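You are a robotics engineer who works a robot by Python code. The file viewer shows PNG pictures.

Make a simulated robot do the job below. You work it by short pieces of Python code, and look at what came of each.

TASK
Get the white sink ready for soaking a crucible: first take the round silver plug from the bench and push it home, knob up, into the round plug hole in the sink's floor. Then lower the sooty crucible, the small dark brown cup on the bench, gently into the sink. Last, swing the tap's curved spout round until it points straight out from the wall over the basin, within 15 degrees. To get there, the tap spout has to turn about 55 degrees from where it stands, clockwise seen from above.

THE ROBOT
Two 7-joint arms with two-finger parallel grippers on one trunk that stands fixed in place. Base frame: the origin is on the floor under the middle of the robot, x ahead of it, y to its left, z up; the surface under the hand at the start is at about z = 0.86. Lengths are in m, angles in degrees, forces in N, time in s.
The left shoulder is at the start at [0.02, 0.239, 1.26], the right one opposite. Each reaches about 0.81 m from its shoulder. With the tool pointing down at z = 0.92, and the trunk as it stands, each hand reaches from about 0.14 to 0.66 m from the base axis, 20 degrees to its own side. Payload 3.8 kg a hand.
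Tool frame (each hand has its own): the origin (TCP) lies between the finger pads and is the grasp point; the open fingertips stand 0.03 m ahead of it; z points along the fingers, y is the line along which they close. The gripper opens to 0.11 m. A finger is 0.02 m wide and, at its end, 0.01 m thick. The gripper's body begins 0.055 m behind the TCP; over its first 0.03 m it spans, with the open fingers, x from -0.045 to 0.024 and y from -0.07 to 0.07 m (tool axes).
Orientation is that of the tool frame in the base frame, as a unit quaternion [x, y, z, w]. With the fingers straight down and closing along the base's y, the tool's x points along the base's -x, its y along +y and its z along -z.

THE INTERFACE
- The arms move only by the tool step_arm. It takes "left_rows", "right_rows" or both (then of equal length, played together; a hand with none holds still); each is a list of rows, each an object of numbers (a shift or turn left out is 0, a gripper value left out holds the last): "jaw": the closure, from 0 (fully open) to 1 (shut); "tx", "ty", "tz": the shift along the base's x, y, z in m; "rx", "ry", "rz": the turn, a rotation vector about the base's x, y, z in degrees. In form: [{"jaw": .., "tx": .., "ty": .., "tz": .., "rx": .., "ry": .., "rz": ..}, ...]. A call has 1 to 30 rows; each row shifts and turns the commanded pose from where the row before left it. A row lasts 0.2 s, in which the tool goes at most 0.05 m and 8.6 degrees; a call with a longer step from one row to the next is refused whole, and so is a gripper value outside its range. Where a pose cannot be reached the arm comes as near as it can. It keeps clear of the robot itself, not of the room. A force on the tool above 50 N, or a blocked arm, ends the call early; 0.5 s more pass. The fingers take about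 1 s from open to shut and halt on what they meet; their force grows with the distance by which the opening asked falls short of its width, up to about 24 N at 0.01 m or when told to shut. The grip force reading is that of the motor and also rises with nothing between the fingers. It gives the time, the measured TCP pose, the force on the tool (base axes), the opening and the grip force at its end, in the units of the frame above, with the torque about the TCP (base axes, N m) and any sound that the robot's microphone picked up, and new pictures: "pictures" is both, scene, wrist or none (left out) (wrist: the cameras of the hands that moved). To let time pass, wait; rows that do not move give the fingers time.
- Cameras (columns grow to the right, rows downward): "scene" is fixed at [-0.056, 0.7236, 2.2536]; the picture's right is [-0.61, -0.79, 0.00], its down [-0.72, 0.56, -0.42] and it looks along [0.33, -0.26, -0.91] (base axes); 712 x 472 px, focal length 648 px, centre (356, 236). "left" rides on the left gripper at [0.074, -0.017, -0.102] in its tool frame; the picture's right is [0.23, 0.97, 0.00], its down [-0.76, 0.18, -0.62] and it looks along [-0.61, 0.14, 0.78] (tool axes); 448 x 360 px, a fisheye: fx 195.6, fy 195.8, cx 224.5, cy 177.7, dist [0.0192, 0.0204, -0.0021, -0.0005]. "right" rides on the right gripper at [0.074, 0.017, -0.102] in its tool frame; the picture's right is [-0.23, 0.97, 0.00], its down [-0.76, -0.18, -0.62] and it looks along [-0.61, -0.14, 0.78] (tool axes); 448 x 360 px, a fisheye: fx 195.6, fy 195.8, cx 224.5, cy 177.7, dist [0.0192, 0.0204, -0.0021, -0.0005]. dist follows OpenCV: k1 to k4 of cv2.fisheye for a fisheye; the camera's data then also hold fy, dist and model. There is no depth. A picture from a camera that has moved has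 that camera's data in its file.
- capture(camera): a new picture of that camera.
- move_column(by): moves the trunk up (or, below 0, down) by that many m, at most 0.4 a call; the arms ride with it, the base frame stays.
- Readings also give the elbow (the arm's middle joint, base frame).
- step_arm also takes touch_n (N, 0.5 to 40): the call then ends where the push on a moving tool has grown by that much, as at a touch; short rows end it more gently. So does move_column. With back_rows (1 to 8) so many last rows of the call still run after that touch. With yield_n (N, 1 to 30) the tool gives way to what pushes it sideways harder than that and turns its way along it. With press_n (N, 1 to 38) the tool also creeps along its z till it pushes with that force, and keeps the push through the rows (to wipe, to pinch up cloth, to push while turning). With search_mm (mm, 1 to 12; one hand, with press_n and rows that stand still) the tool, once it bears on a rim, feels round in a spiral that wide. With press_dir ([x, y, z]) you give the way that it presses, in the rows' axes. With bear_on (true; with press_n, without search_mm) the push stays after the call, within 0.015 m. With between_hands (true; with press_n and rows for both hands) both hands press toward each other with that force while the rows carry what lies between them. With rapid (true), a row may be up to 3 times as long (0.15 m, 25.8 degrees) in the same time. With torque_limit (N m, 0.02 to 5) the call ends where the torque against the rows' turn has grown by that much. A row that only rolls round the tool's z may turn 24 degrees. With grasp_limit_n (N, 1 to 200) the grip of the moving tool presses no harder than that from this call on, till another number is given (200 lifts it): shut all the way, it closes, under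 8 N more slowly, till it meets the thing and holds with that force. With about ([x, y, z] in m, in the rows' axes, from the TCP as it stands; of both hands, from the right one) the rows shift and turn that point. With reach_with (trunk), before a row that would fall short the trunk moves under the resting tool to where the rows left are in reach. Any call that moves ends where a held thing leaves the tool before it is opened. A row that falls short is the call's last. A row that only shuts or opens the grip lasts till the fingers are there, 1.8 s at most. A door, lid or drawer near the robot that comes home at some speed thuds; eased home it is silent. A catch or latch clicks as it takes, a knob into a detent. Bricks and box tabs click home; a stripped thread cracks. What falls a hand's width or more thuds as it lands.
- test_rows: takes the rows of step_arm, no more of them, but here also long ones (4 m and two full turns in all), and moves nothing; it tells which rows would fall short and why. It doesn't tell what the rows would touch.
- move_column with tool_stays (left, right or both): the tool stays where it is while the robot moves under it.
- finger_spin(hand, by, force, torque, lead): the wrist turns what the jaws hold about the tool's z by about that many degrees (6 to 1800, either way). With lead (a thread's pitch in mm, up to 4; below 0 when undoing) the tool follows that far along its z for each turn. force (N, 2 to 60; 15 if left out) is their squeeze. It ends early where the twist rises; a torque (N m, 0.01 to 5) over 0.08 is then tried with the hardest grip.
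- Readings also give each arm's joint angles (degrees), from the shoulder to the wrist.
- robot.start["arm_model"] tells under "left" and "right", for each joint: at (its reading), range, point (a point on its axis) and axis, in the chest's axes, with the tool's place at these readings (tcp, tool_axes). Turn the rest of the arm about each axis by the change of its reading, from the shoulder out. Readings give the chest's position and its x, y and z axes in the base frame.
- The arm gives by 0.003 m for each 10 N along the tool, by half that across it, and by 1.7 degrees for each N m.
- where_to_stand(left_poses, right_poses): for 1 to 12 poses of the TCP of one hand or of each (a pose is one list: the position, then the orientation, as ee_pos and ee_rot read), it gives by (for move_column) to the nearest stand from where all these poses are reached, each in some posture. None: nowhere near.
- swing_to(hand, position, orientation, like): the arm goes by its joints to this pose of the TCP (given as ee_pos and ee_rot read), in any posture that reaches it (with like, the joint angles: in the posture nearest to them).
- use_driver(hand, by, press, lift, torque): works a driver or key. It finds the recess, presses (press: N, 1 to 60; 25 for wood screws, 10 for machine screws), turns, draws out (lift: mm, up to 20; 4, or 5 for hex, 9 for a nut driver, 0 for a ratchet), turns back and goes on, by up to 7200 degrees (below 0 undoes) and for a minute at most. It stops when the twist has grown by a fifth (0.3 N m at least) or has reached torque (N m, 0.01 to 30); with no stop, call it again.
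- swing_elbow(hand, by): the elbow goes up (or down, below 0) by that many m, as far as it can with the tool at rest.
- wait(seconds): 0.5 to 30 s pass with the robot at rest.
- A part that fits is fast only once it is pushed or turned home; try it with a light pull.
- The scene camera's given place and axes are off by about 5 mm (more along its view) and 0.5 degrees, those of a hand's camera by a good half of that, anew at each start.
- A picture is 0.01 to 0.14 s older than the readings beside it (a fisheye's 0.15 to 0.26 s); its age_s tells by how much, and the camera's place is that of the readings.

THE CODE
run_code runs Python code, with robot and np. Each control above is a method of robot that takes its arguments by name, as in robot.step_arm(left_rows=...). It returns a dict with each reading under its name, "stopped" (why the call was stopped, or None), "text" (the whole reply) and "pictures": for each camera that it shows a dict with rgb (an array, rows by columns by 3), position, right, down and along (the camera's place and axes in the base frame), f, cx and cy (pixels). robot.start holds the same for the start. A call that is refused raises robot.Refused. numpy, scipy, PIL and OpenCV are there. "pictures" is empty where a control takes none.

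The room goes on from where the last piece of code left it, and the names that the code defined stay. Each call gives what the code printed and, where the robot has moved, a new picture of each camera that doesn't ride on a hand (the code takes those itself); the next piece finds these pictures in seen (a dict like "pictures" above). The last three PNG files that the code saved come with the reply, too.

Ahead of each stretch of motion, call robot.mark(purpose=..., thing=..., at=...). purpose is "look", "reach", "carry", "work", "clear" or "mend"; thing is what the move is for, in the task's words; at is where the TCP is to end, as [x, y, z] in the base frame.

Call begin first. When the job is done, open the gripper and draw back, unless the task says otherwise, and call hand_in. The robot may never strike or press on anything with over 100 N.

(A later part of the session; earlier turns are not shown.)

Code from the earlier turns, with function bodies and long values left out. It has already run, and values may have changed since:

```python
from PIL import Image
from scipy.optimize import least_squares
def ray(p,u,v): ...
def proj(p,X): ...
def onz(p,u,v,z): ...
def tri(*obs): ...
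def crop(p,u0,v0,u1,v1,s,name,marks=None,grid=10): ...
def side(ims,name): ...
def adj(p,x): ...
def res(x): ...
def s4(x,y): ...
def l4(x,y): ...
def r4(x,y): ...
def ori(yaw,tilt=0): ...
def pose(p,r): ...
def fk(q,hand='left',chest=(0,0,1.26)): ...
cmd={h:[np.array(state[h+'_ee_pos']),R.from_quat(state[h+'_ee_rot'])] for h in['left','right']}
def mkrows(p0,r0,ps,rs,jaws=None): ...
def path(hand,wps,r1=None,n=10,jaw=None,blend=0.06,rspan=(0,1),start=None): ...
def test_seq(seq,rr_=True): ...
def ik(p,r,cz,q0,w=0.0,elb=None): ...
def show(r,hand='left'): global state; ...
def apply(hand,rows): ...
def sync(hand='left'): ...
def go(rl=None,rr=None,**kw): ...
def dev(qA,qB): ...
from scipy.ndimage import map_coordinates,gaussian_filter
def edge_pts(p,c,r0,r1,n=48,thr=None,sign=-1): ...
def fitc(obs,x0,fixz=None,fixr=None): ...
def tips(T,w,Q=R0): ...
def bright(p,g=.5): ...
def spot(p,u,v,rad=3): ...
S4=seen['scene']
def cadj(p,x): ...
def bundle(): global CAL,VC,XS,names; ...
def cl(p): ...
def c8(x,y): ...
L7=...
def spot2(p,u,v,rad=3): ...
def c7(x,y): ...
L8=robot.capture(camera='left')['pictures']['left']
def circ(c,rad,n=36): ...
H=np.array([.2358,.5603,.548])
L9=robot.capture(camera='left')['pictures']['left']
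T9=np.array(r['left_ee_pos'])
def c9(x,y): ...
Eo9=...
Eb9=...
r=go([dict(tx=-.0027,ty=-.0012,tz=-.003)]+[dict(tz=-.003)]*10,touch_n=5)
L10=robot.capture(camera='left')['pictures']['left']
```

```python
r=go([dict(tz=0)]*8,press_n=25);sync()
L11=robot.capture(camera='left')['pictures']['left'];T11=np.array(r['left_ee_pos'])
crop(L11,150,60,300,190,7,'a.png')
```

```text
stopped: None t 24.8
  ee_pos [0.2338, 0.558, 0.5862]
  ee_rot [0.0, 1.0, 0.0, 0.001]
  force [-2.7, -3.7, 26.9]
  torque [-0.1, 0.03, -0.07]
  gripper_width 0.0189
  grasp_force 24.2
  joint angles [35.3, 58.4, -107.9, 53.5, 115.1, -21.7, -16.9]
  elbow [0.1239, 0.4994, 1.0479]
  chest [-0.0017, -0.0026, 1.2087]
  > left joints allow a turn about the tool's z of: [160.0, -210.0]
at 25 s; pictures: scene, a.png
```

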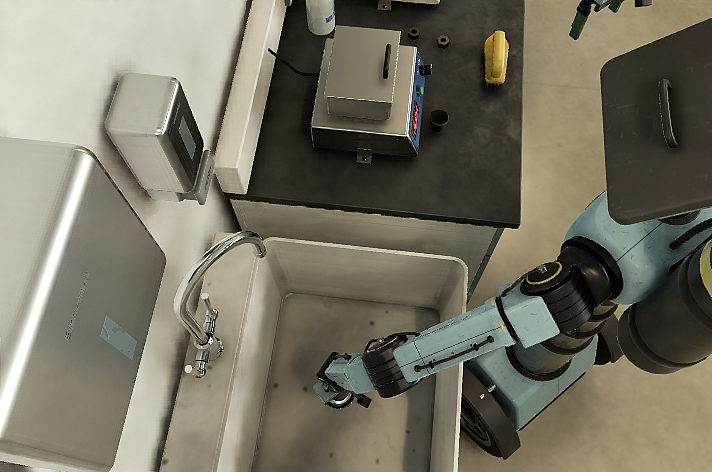

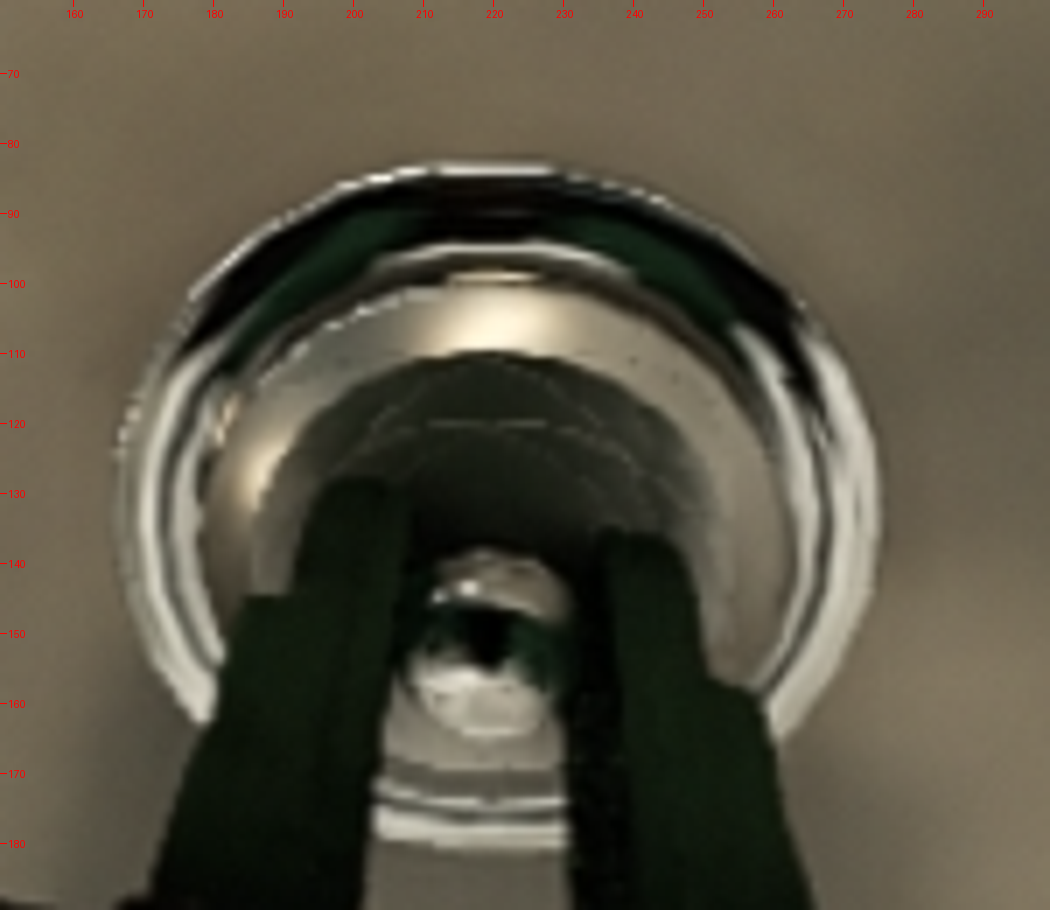

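```python
r=robot.capture(camera='left');show(r)
Eo11=np.array([c9(*p) for p in[(490,161),(560,166),(660,198),(740,245),(805,305),(860,400),(880,500),(872,590),(830,680),(785,735),(200,720),(150,650),(122,570),(114,470),(132,400),(190,298),(280,220),(370,175),(430,162)]])
Ep11=np.array([c9(*p) for p in[(490,281),(580,293),(660,332),(730,395),(770,470),(782,560),(770,640),(205,590),(203,510),(230,430),(290,355),(360,310),(420,288)]])
Eo10=np.array([c9(*p) for p in[(490,160),(560,165),(660,196),(740,247),(795,305),(850,400),(869,500),(860,580),(820,665),(780,722),(205,712),(160,650),(132,570),(124,470),(138,395),(205,278),(280,218),(370,172),(430,159)]])
Ep10=np.array([c9(*p) for p in[(490,275),(580,286),(660,325),(725,388),(762,460),(776,540),(762,630),(215,590),(211,510),(232,425),(290,350),(360,303),(420,282)]])
for p,a,b in[(L10,Eo10,Ep10),(L11,Eo11,Ep11)]:
    print(p['position'],fitc([(cl(p),a)],[.233,.558,.548,.046],fixr=.046),fitc([(cl(p),b)],[.233,.558,.55,.034],fixr=.034))
```

```text
Traceback (most recent call last):
  File "code27", line 2, in <module>
    r=robot.capture(camera='left');show(r)
                                   ~~~~^^^
  File "code9", line 5, in show
    print('stopped:',r['stopped'],'t',r['time'])
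                                      ~^^^^^^^^
KeyError: 'time'
at 25 s; pictures: none, as the robot has not moved
```

```python
L11b=r['pictures']['left'];print(r['text'],L11b['position'])
Eo11=np.array([c9(*p) for p in[(490,161),(560,166),(660,198),(740,245),(805,305),(860,400),(880,500),(872,590),(830,680),(785,735),(200,720),(150,650),(122,570),(114,470),(132,400),(190,298),(280,220),(370,175),(430,162)]])
Ep11=np.array([c9(*p) for p in[(490,281),(580,293),(660,332),(730,395),(770,470),(782,560),(770,640),(205,590),(203,510),(230,430),(290,355),(360,310),(420,288)]])
Eo10=np.array([c9(*p) for p in[(490,160),(560,165),(660,196),(740,247),(795,305),(850,400),(869,500),(860,580),(820,665),(780,722),(205,712),(160,650),(132,570),(124,470),(138,395),(205,278),(280,218),(370,172),(430,159)]])
Ep10=np.array([c9(*p) for p in[(490,275),(580,286),(660,325),(725,388),(762,460),(776,540),(762,630),(215,590),(211,510),(232,425),(290,350),(360,303),(420,282)]])
for p,a,b in[(L10,Eo10,Ep10),(L11,Eo11,Ep11)]:
    print(p['position'],fitc([(cl(p),a)],[.233,.558,.548,.046],fixr=.046),fitc([(cl(p),b)],[.233,.558,.55,.034],fixr=.034))
```

```text
taken [0.1585 0.5414 0.6879]
[0.1581 0.5404 0.6923] (array([0.2355, 0.5586, 0.5459, 0.046 ]), np.float64(0.35)) (array([0.2354, 0.5585, 0.5501, 0.034 ]), np.float64(0.31))
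[0.1585 0.5414 0.6879] (array([0.235 , 0.5597, 0.5454, 0.046 ]), np.float64(0.24)) (array([0.2352, 0.5593, 0.5501, 0.034 ]), np.float64(0.26))
at 25 s; pictures: none, as the robot has not moved
```

```python
r=robot.wait(seconds=.5);show(r)
```

```text
stopped: None t 25.3
  ee_pos [0.2338, 0.558, 0.5862]
  ee_rot [0.0, 1.0, 0.0, 0.001]
  force [-3.1, -2.3, 26.8]
  torque [-0.08, 0.03, -0.06]
  gripper_width 0.0189
  grasp_force 24.0
  joint angles [35.4, 58.4, -107.9, 53.5, 115.1, -21.7, -16.8]
  elbow [0.1239, 0.4994, 1.0479]
  chest [-0.0016, -0.0025, 1.2086]
at 25 s; pictures: scene
```

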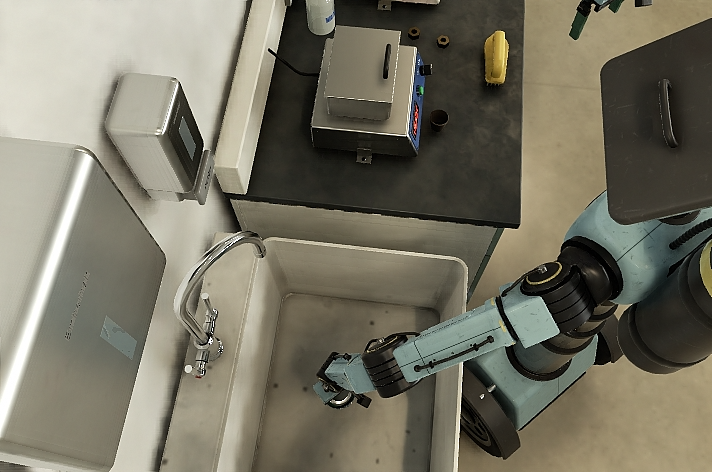

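```python
robot.mark(purpose='work',thing='round silver plug',at=[.2338,.558,.588])
z0=[dict(tz=0)]*3
r=go([dict(tz=.0025)]*2+z0)
fz=r['left_force'][2]
if fz>2:
    k=(26.8-fz)/.005;print('k',k)
    dz=min(.006,(fz+2.5)/k)
    r=go([dict(tz=dz/2)]*2+z0);print(dz)
L12=robot.capture(camera='left')['pictures']['left']
crop(L12,150,60,300,190,7,'a.png')
```

```text
stopped: None t 26.4
  ee_pos [0.2338, 0.558, 0.5862]
  ee_rot [0.0, 1.0, 0.0, 0.0]
  force [-0.9, 0.2, 11.3]
  torque [-0.23, -0.07, -0.13]
  gripper_width 0.0189
  grasp_force 24.0
  joint angles [35.7, 58.6, -108.4, 54.2, 114.2, -21.5, -15.7]
  elbow [0.1245, 0.5007, 1.05]
  chest [-0.0006, -0.0018, 1.2093]
  > left joints allow a turn about the tool's z of: [160.0, -210.0]
k 3100.0
stopped: None t 27.5
  ee_pos [0.2328, 0.5574, 0.589]
  ee_rot [0.0, 1.0, 0.0, 0.0]
  force [-0.1, 0.0, -0.2]
  torque [-0.01, -0.02, 0.01]
  gripper_width 0.0189
  grasp_force 23.8
  joint angles [36.3, 59.0, -109.1, 55.2, 113.2, -21.2, -14.4]
  elbow [0.1253, 0.5023, 1.0507]
  chest [-0.0007, -0.0011, 1.2091]
  > left joints allow a turn about the tool's z of: [160.0, -210.0]
0.004451612903225806
at 28 s; pictures: scene, a.png
```

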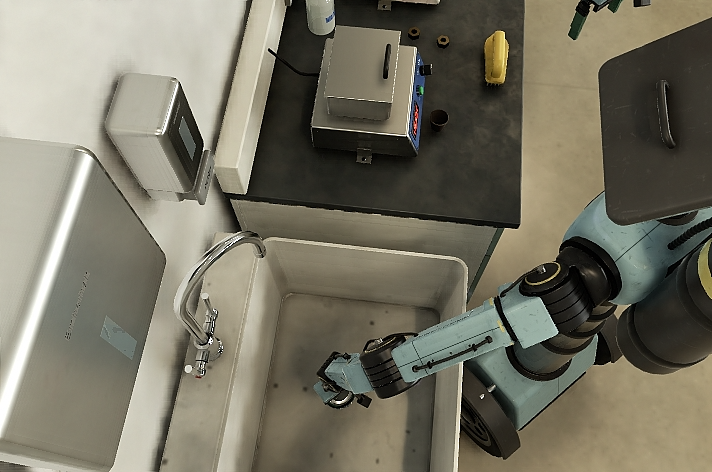

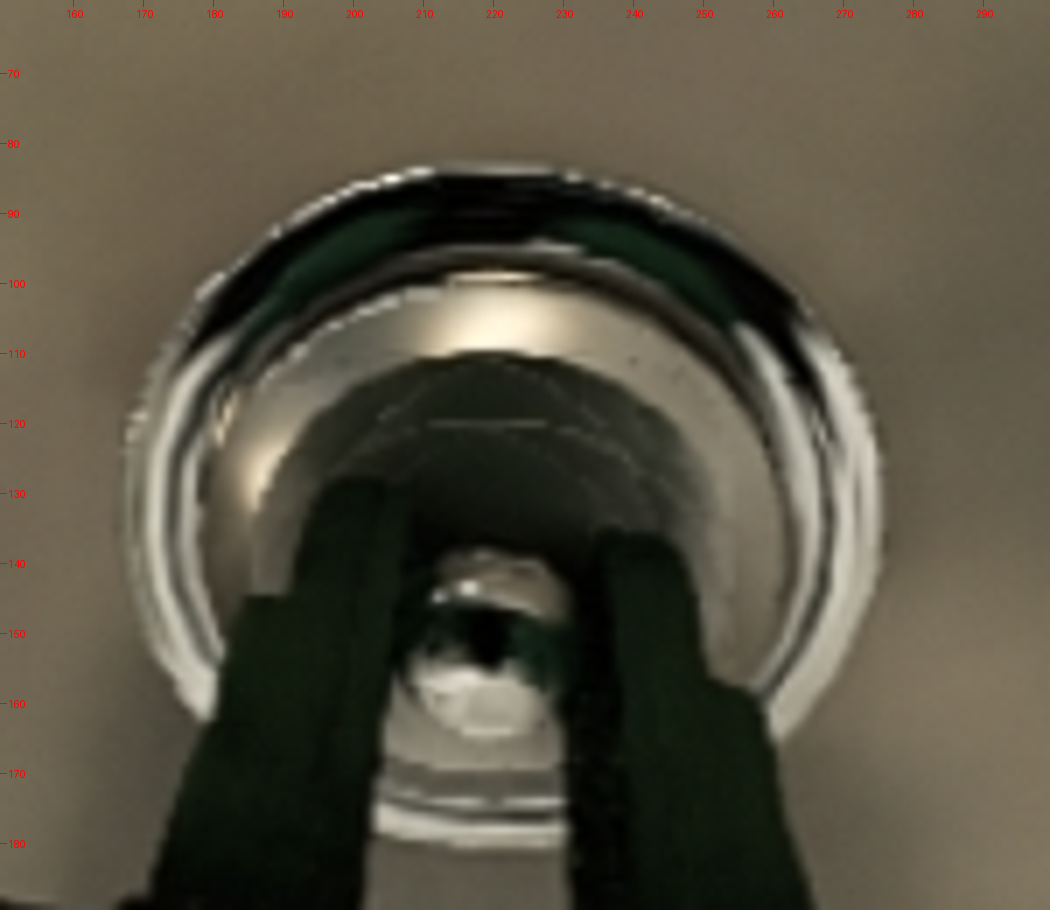

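```python
r=go([dict(tz=.00075)]*2+z0)
L13=robot.capture(camera='left')['pictures']['left']
crop(L13,150,60,300,190,7,'a.png')
def relshift(pa,pb):
    # floor shift between two pictures with the same orientation, from the spots
    Xs=[onz(cl(pa),*spot2(pa,*proj(cl(pa),XS[n]),4),.546) for n in 'ADEC']
    uv=[spot2(pb,*proj(cl(pb),XS[n]),4) for n in 'ADEC']
    o=least_squares(lambda d:np.concatenate([proj(cl(pa),X-d)-q for X,q in zip(Xs,uv)]),np.zeros(3),x_scale=.001)
    return o.x,np.std(o.fun)
print(relshift(L11,L10),relshift(L11,L12),relshift(L11,L13))
```

```text
stopped: None t 28.6
  ee_pos [0.2332, 0.5567, 0.5902]
  ee_rot [0.0, 1.0, 0.0, 0.0]
  force [-0.3, 0.1, -0.9]
  torque [0.0, -0.01, -0.01]
  gripper_width 0.0189
  grasp_force 24.0
  joint angles [36.8, 59.6, -109.6, 56.1, 112.5, -21.0, -13.5]
  elbow [0.1215, 0.504, 1.0534]
  chest [-0.0007, -0.0011, 1.2091]
  > left joints allow a turn about the tool's z of: [160.0, -210.0]
(array([-0.0006,  0.    ,  0.005 ]), np.float64(0.3049818772765603)) (array([-0.0002, -0.0006,  0.0014]), np.float64(0.4219787533492885)) (array([-0.0002, -0.0007,  0.0037]), np.float64(0.412943758049373))
at 29 s; pictures: scene, a.png
```

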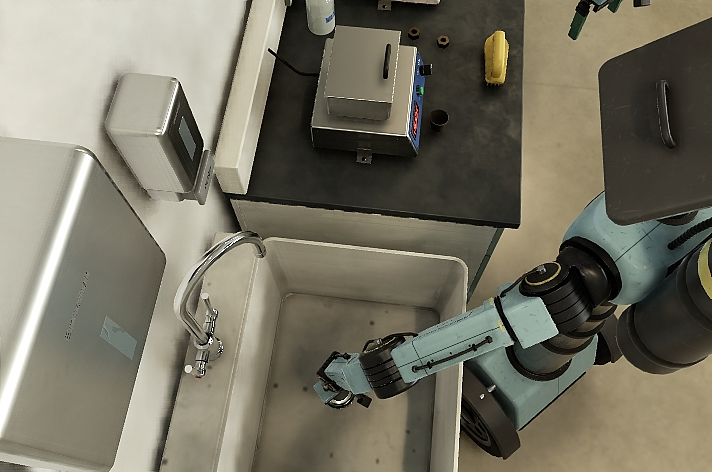

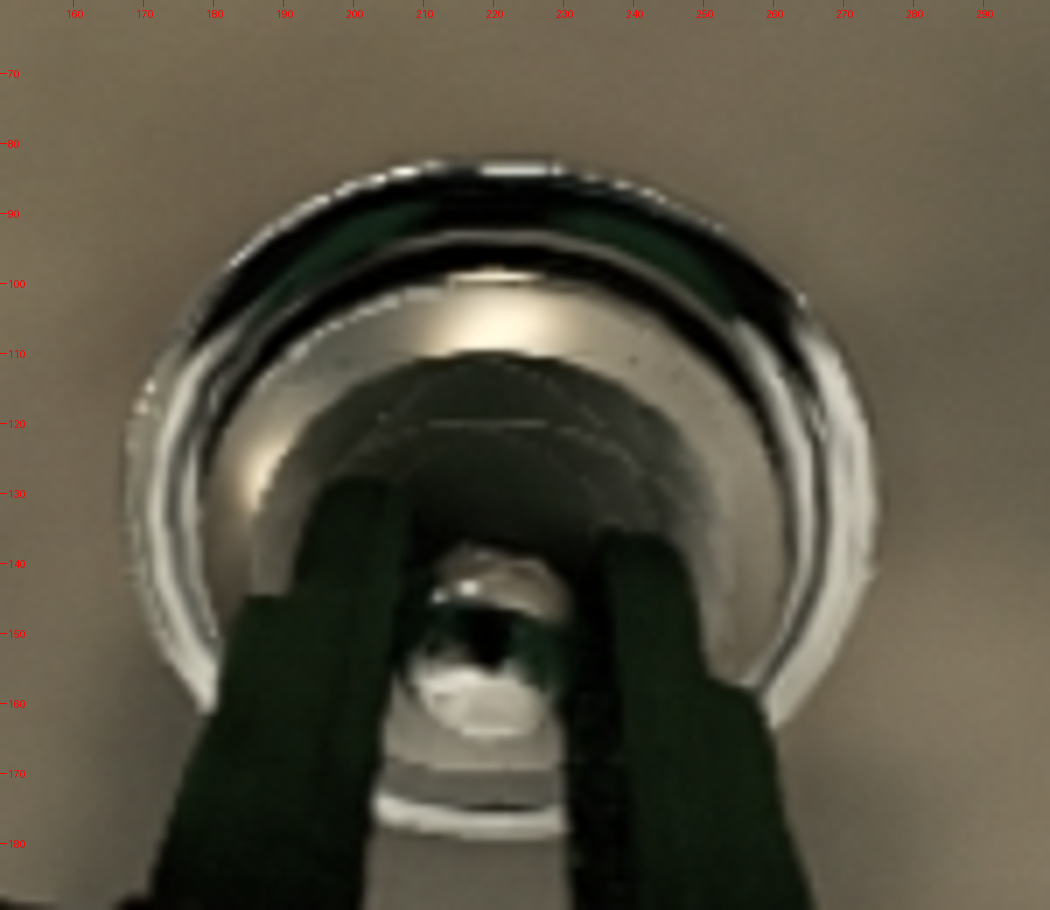

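```python
def line_edge(p,A,B,n=25,w=5):
    g=gaussian_filter(p['rgb'].astype(float).mean(2),.6);out=[]
    for t in np.linspace(0,1,n):
        X=A+(B-A)*t;u=proj(p,X);d=proj(p,X+(B-A)*.01)-u;d/=np.linalg.norm(d);nn=np.array([-d[1],d[0]])
        if not(6<u[0]<442 and 6<u[1]<170):continue
        s=np.arange(-w,w,.1);val=map_coordinates(g,[u[1]+s*nn[1],u[0]+s*nn[0]],order=3)
        gr=np.abs(np.gradient(val));out.append(u+s[np.argmax(gr)]*nn)
    return np.array(out)
c0=np.array([.2276,.008,.85]);e1=np.array([.712,-.702,0]);e2=np.array([.702,.712,0])
for e,nrm,vs,tt in[(e1,e2,['L4','L3','L2','L','R'],(.06,.24))]:
    obs=[(VC[v],line_edge(VC[v],c0+tt[0]*e,c0+tt[1]*e)) for v in vs]
    for z in[.84,.85,.86]:
        print(z,[np.median([(onz(p,*uv,z)-c0)@nrm for uv in E]).round(4) for p,E in obs])
# texture match on the bench between views
def ortho(p,z,c=(.38,.03),h=.13,st=.001):
    xs=np.arange(-h,h,st);X,Y=np.meshgrid(c[0]+xs,c[1]+xs,indexing='ij')
    uv=proj(p,np.stack([X.ravel(),Y.ravel(),np.full(X.size,z)],1))
    return np.stack([map_coordinates(p['rgb'][...,k].astype(float),[uv[:,1],uv[:,0]],order=3).reshape(X.shape) for k in range(3)],2)
ims=[Image.fromarray(np.clip(ortho(p,.547,(.2352,.5593),.06,.0004),0,255).astype(np.uint8)) for p in[VC['S'],VC['L2'],VC['L3'],VC['L4'],VC['L7']]]
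side(ims,'a.png')
ims=[Image.fromarray(np.clip(ortho(cl(p),.547,(.2352,.5593),.06,.0003),0,255).astype(np.uint8)) for p in[L8,L9,L11,L13]]
side(ims,'b.png')
crop(seen['scene'],300,355,380,425,12,'c.png')
```

```text
0.84 [np.float64(-0.0015), np.float64(-0.0043), np.float64(-0.0045), np.float64(-0.0057), np.float64(-0.001)]
0.85 [np.float64(0.0012), np.float64(0.0006), np.float64(0.0005), np.float64(0.0004), np.float64(0.001)]
0.86 [np.float64(0.0039), np.float64(0.0054), np.float64(0.0056), np.float64(0.0065), np.float64(0.003)]
at 29 s; pictures: a.png, b.png, c.png
```

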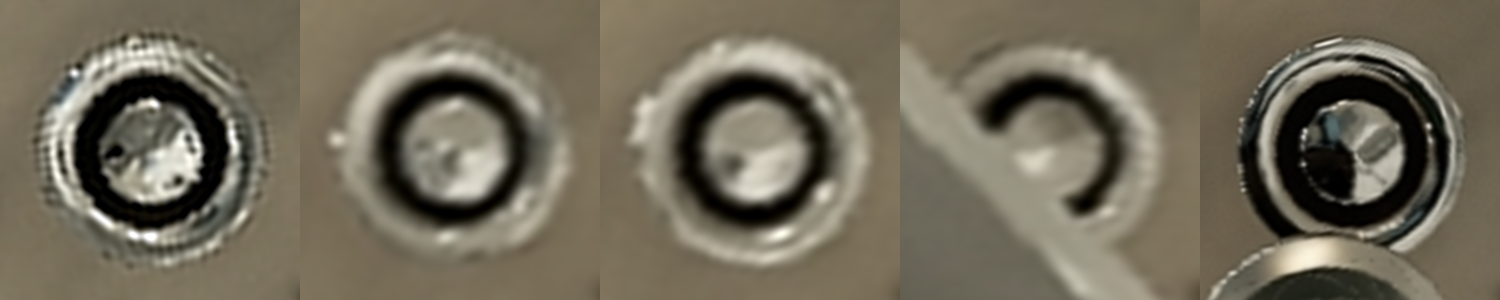

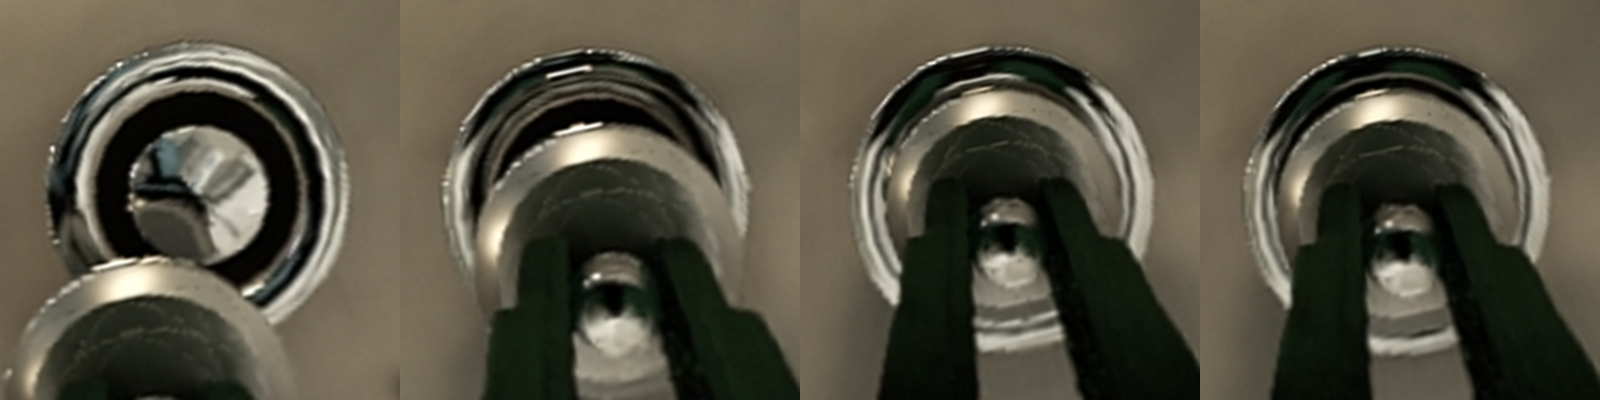

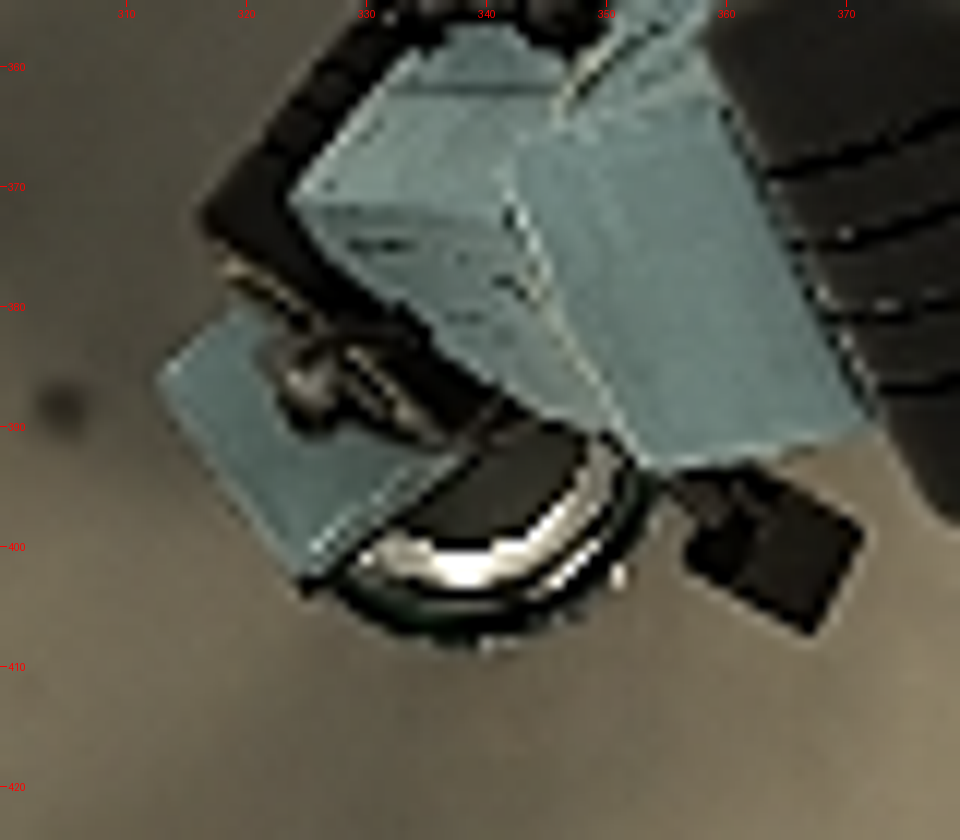

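```python
robot.mark(purpose='work',thing='round silver plug',at=[.2335,.5575,.586])
r=go([dict(tz=.004),dict(tz=.004,ty=.0004)])
L14=robot.capture(camera='left')['pictures']['left']
crop(L14,150,60,300,190,7,'a.png')
r=go([dict(tz=0)]*10,press_n=35,search_mm=3);sync()
L15=robot.capture(camera='left')['pictures']['left']
crop(L15,150,60,300,190,7,'b.png')
print(relshift(L11,L14),relshift(L11,L15))
```

```text
stopped: None t 29.5
  ee_pos [0.2314, 0.5559, 0.5981]
  ee_rot [0.0, 1.0, 0.0, 0.0]
  force [-0.1, 0.1, 0.4]
  torque [-0.03, 0.01, -0.01]
  gripper_width 0.0189
  grasp_force 24.4
  joint angles [38.4, 61.2, -111.0, 58.8, 110.3, -20.7, -11.0]
  elbow [0.1223, 0.5077, 1.0627]
  chest [-0.0007, -0.0011, 1.2091]
  > left joints allow a turn about the tool's z of: [160.0, -210.0]
stopped: None t 47.2
  ee_pos [0.2349, 0.5557, 0.5866]
  ee_rot [-0.002, 1.0, 0.003, 0.005]
  force [2.7, 2.9, 7.9]
  torque [-0.01, 0.1, -0.02]
  gripper_width 0.0189
  grasp_force 23.6
  joint angles [33.3, 59.3, -103.3, 55.1, 107.6, -22.3, -11.5]
  elbow [0.1186, 0.5051, 1.0498]
  chest [-0.0007, -0.0014, 1.2092]
  > left joints allow a turn about the tool's z of: [160.0, -210.0]
  > the left tool went since the first touch: [0.0031, -0.0015, 0.0003]
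(array([-0.0016, -0.    ,  0.0109]), np.float64(0.4567572274371734)) (array([ 0.0017, -0.0006,  0.0005]), np.float64(1.4360742034542904))
at 47 s; pictures: scene, a.png, b.png
```

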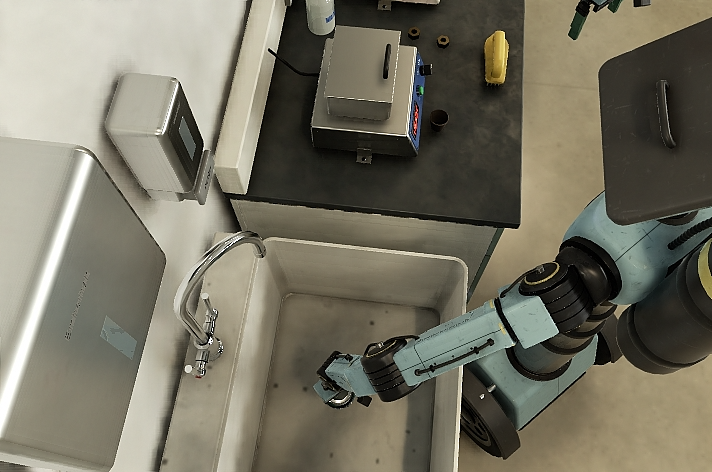

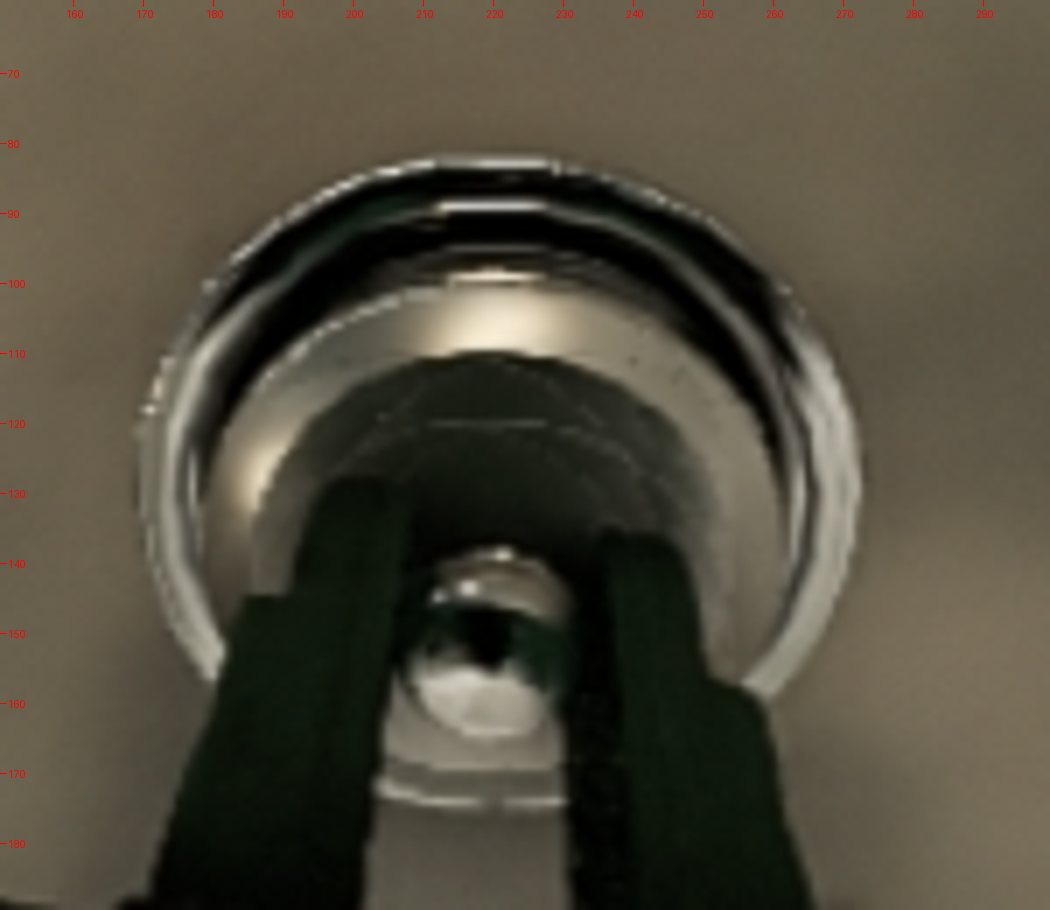

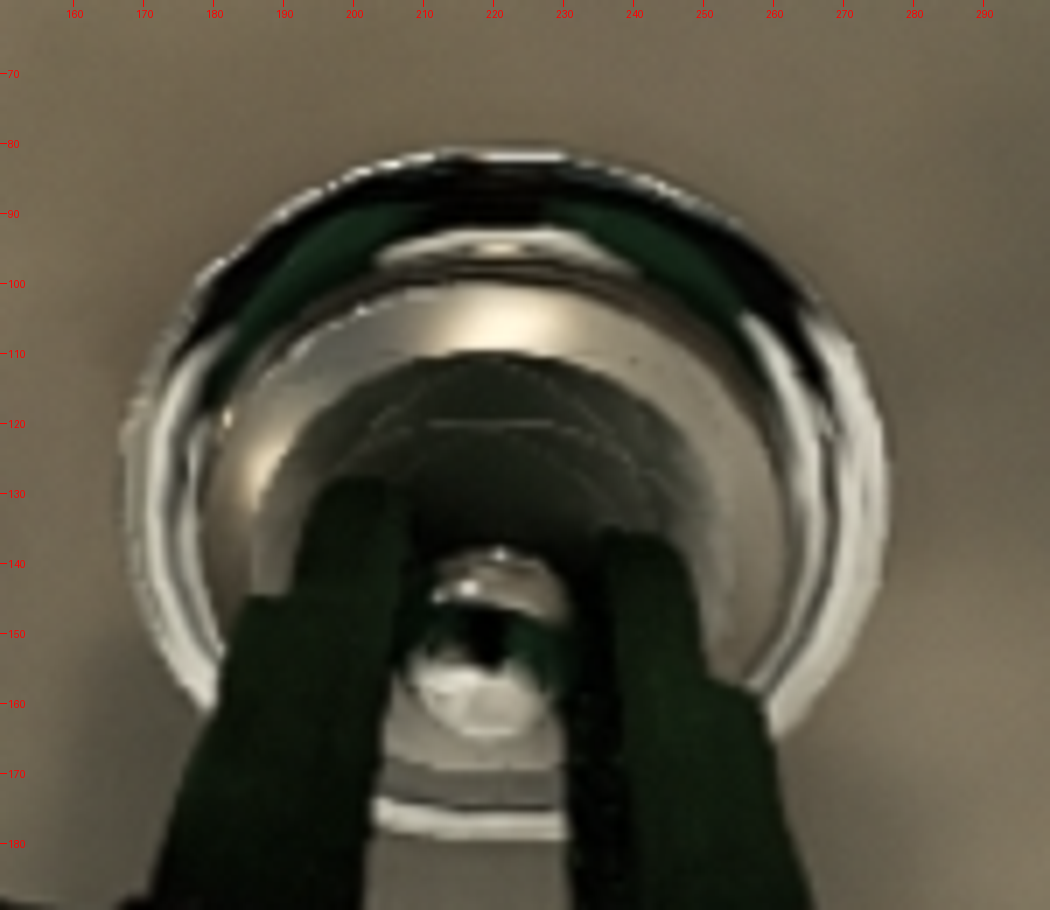

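```python
robot.mark(purpose='work',thing='round silver plug',at=[.2335,.5578,.586])
r=go([dict(tz=.003,tx=-.0007,ty=.0009),dict(tx=-.0008,ty=.0009)]+z0[:2])
L16=robot.capture(camera='left')['pictures']['left']
side([crop(L11,160,75,280,190,6,None),crop(L16,160,75,280,190,6,None)],'a.png')
print(relshift(L11,L16))
Sx=robot.capture(camera='scene')['pictures']['scene']
side([crop(S4,315,368,361,414,14,None),crop(Sx,315,368,361,414,14,None)],'b.png')
```

```text
stopped: None t 48.1
  ee_pos [0.2311, 0.555, 0.5872]
  ee_rot [0.001, 1.0, 0.002, 0.002]
  force [0.6, -0.8, -0.7]
  torque [-0.02, 0.0, -0.01]
  gripper_width 0.0189
  grasp_force 24.0
  joint angles [33.2, 59.6, -103.5, 55.9, 107.0, -22.1, -11.1]
  elbow [0.1164, 0.4999, 1.0476]
  chest [-0.0007, -0.0011, 1.2091]
  > left joints allow a turn about the tool's z of: [160.0, -210.0]
(array([-0.0018, -0.0022,  0.0004]), np.float64(0.7232733037425338))
at 48 s; pictures: scene, a.png, b.png
```

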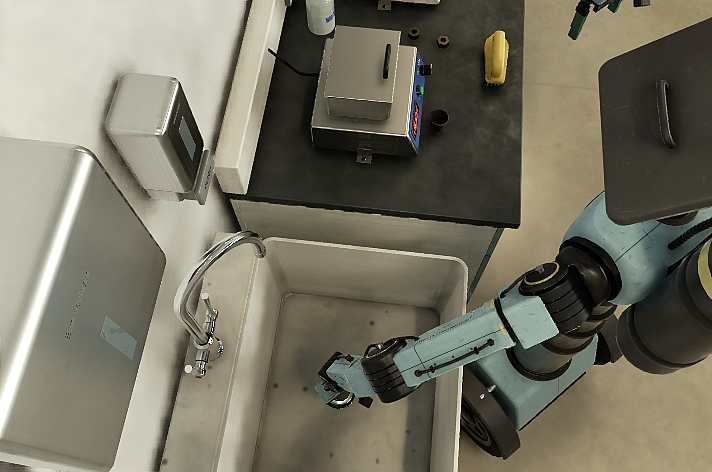

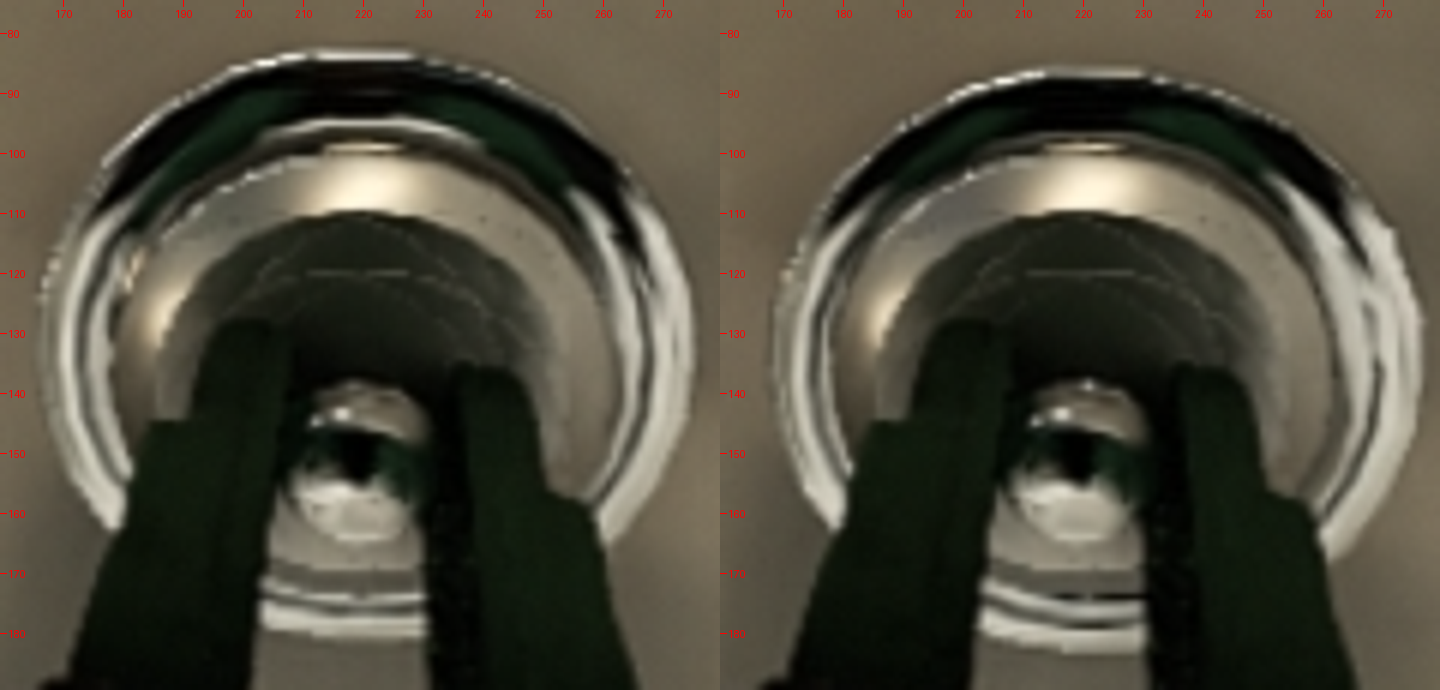

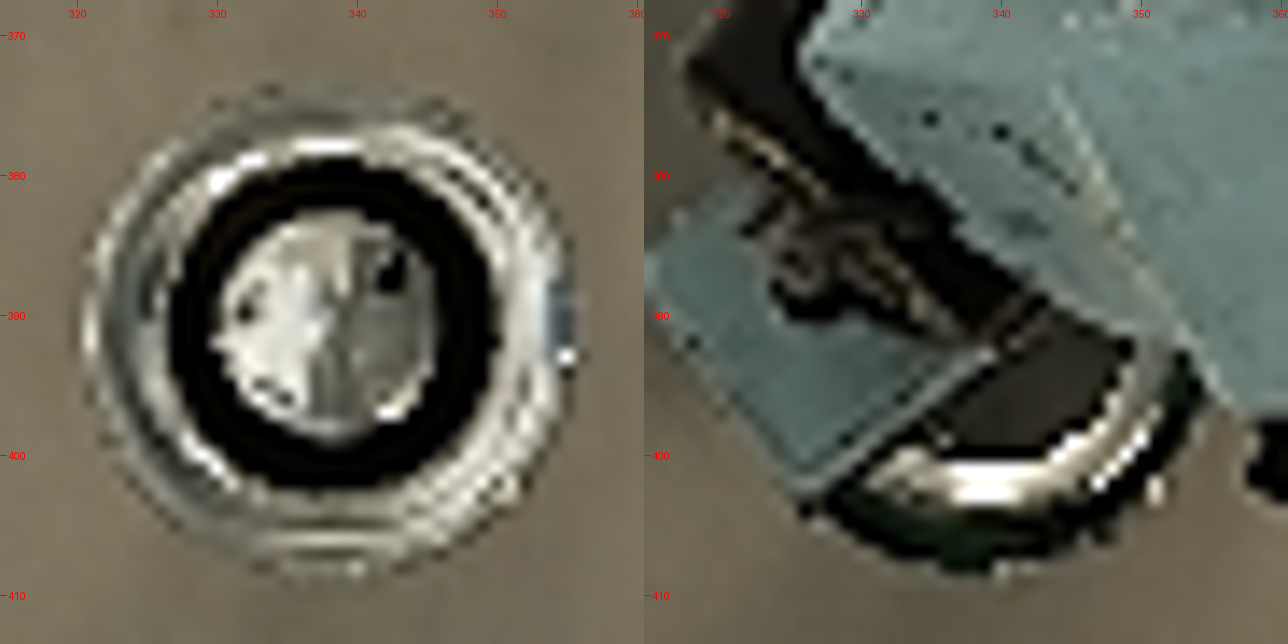

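```python
r=go([dict(tx=.0016,ty=.002)])
L17=robot.capture(camera='left')['pictures']['left'];print(relshift(L11,L17))
r=go([dict(tz=0)]*10,press_n=35);sync()
L18=robot.capture(camera='left')['pictures']['left'];print(relshift(L11,L18))
side([crop(L17,160,75,280,190,6,None),crop(L18,160,75,280,190,6,None)],'a.png')
```

```text
stopped: None t 48.6
  ee_pos [0.2331, 0.558, 0.5878]
  ee_rot [0.001, 1.0, 0.002, 0.003]
  force [0.4, 0.8, -1.0]
  torque [0.02, 0.01, 0.0]
  gripper_width 0.0189
  grasp_force 23.8
  joint angles [33.0, 59.4, -103.0, 55.3, 107.6, -22.5, -12.0]
  elbow [0.1186, 0.5044, 1.0495]
  chest [-0.0007, -0.0011, 1.2091]
  > left joints allow a turn about the tool's z of: [160.0, -210.0]
(array([-0.0014, -0.0014,  0.0005]), np.float64(0.5803452720681976))
stopped: None t 50.8
  ee_pos [0.2331, 0.5582, 0.5876]
  ee_rot [0.0, 1.0, -0.001, 0.002]
  force [-3.3, -6.6, 35.5]
  torque [-0.21, 0.2, -0.09]
  gripper_width 0.0189
  grasp_force 23.8
  joint angles [31.8, 58.7, -101.0, 53.4, 109.5, -23.7, -14.9]
  elbow [0.1175, 0.5005, 1.0431]
  chest [-0.0009, -0.0028, 1.209]
  > left joints allow a turn about the tool's z of: [160.0, -210.0]
(array([-0.0003, -0.0009,  0.    ]), np.float64(0.5213392065787119))
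at 51 s; pictures: scene, a.png
```

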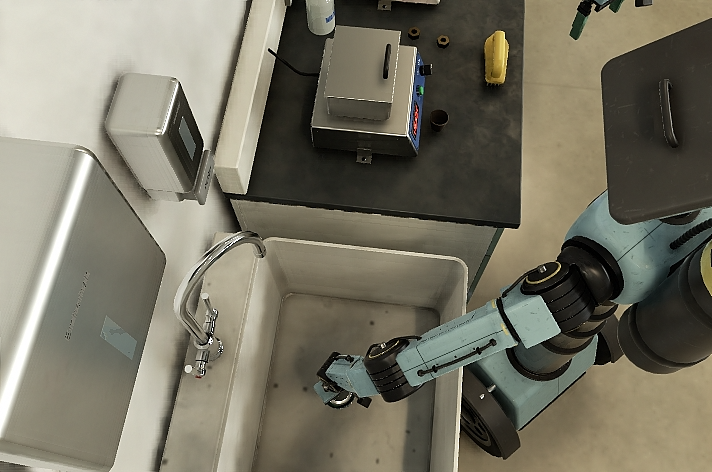

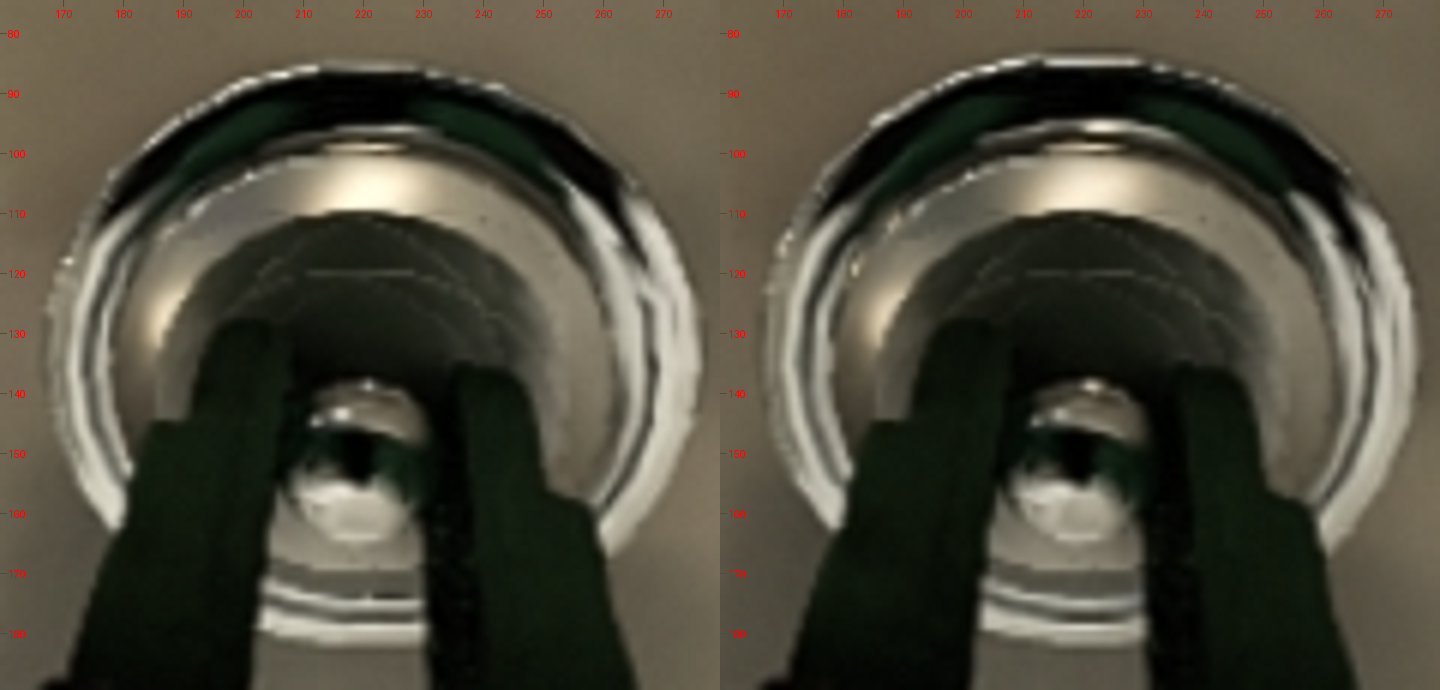

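```python
robot.mark(purpose='clear',thing='round silver plug',at=[.2331,.558,.64])
r=go([dict(tz=.005),dict(tz=.0052),dict(jaw=.68),dict(tz=.01,jaw=.5),dict(tz=.02,jaw=.3),dict(tz=.02)]);sync()
L19=robot.capture(camera='left')['pictures']['left']
crop(L19,160,55,290,175,8,'a.png')
print('app low corner',tri((VC['R2'],362.3,95),(VC['L2'],138,139),(VC['R'],260,105)))
print('dial',tri((VC['S'],428.5,69.5),(VC['R'],215,176)))
print('lid corner',tri((VC['S'],391.5,103),(VC['R'],*r4(655,650)),(VC['R2'],1213/3,438/3)))
OC=ori(45,15);C=np.array([.554,-.0138,.896]);zc=OC.apply([0,0,1]);pre=C-.085*zc;print(pre)
W=[[.245,.54,.78],[.31,.42,.985],[.44,.05,1.0],pre]
rl=path('left',W,OC,n=24,blend=.10,rspan=(.2,.85))
print(robot.test_rows(left_rows=rl)['text'],max(np.linalg.norm([w['tx'],w['ty'],w['tz']]) for w in rl))
print(test_seq([(W[1],ori(15,5)),(W[2],OC),(pre,OC),(C,OC),(pre,OC),(W[2],OC),([.32,.42,.97],OC),([.30,.47,.59],OC)],False))
```

```text
stopped: None t 53.0
  ee_pos [0.2339, 0.5581, 0.6333]
  ee_rot [0.0, 1.0, 0.001, 0.001]
  force [-0.4, -0.4, -0.3]
  torque [0.02, -0.04, 0.0]
  gripper_width 0.0775
  grasp_force 0.1
  joint angles [40.0, 68.5, -106.5, 69.5, 95.1, -24.4, 0.8]
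  elbow [0.1078, 0.529, 1.0938]
  chest [-0.0005, 0.0002, 1.2097]
  > left joints allow a turn about the tool's z of: [170.0, -190.0]
app low corner (array([0.5147, 0.089 , 0.8774]), [0.0021, 0.0017, 0.0015])
dial (array([ 0.6591, -0.0649,  0.9419]), [0.0018, 0.0018])
lid corner (array([0.5868, 0.1215, 1.0406]), [0.0029, 0.0018, 0.0013])
[ 0.5384 -0.0294  0.9781]
every row is in reach 0.039875515756684354
every row is in reach
at 53 s; pictures: scene, a.png
```

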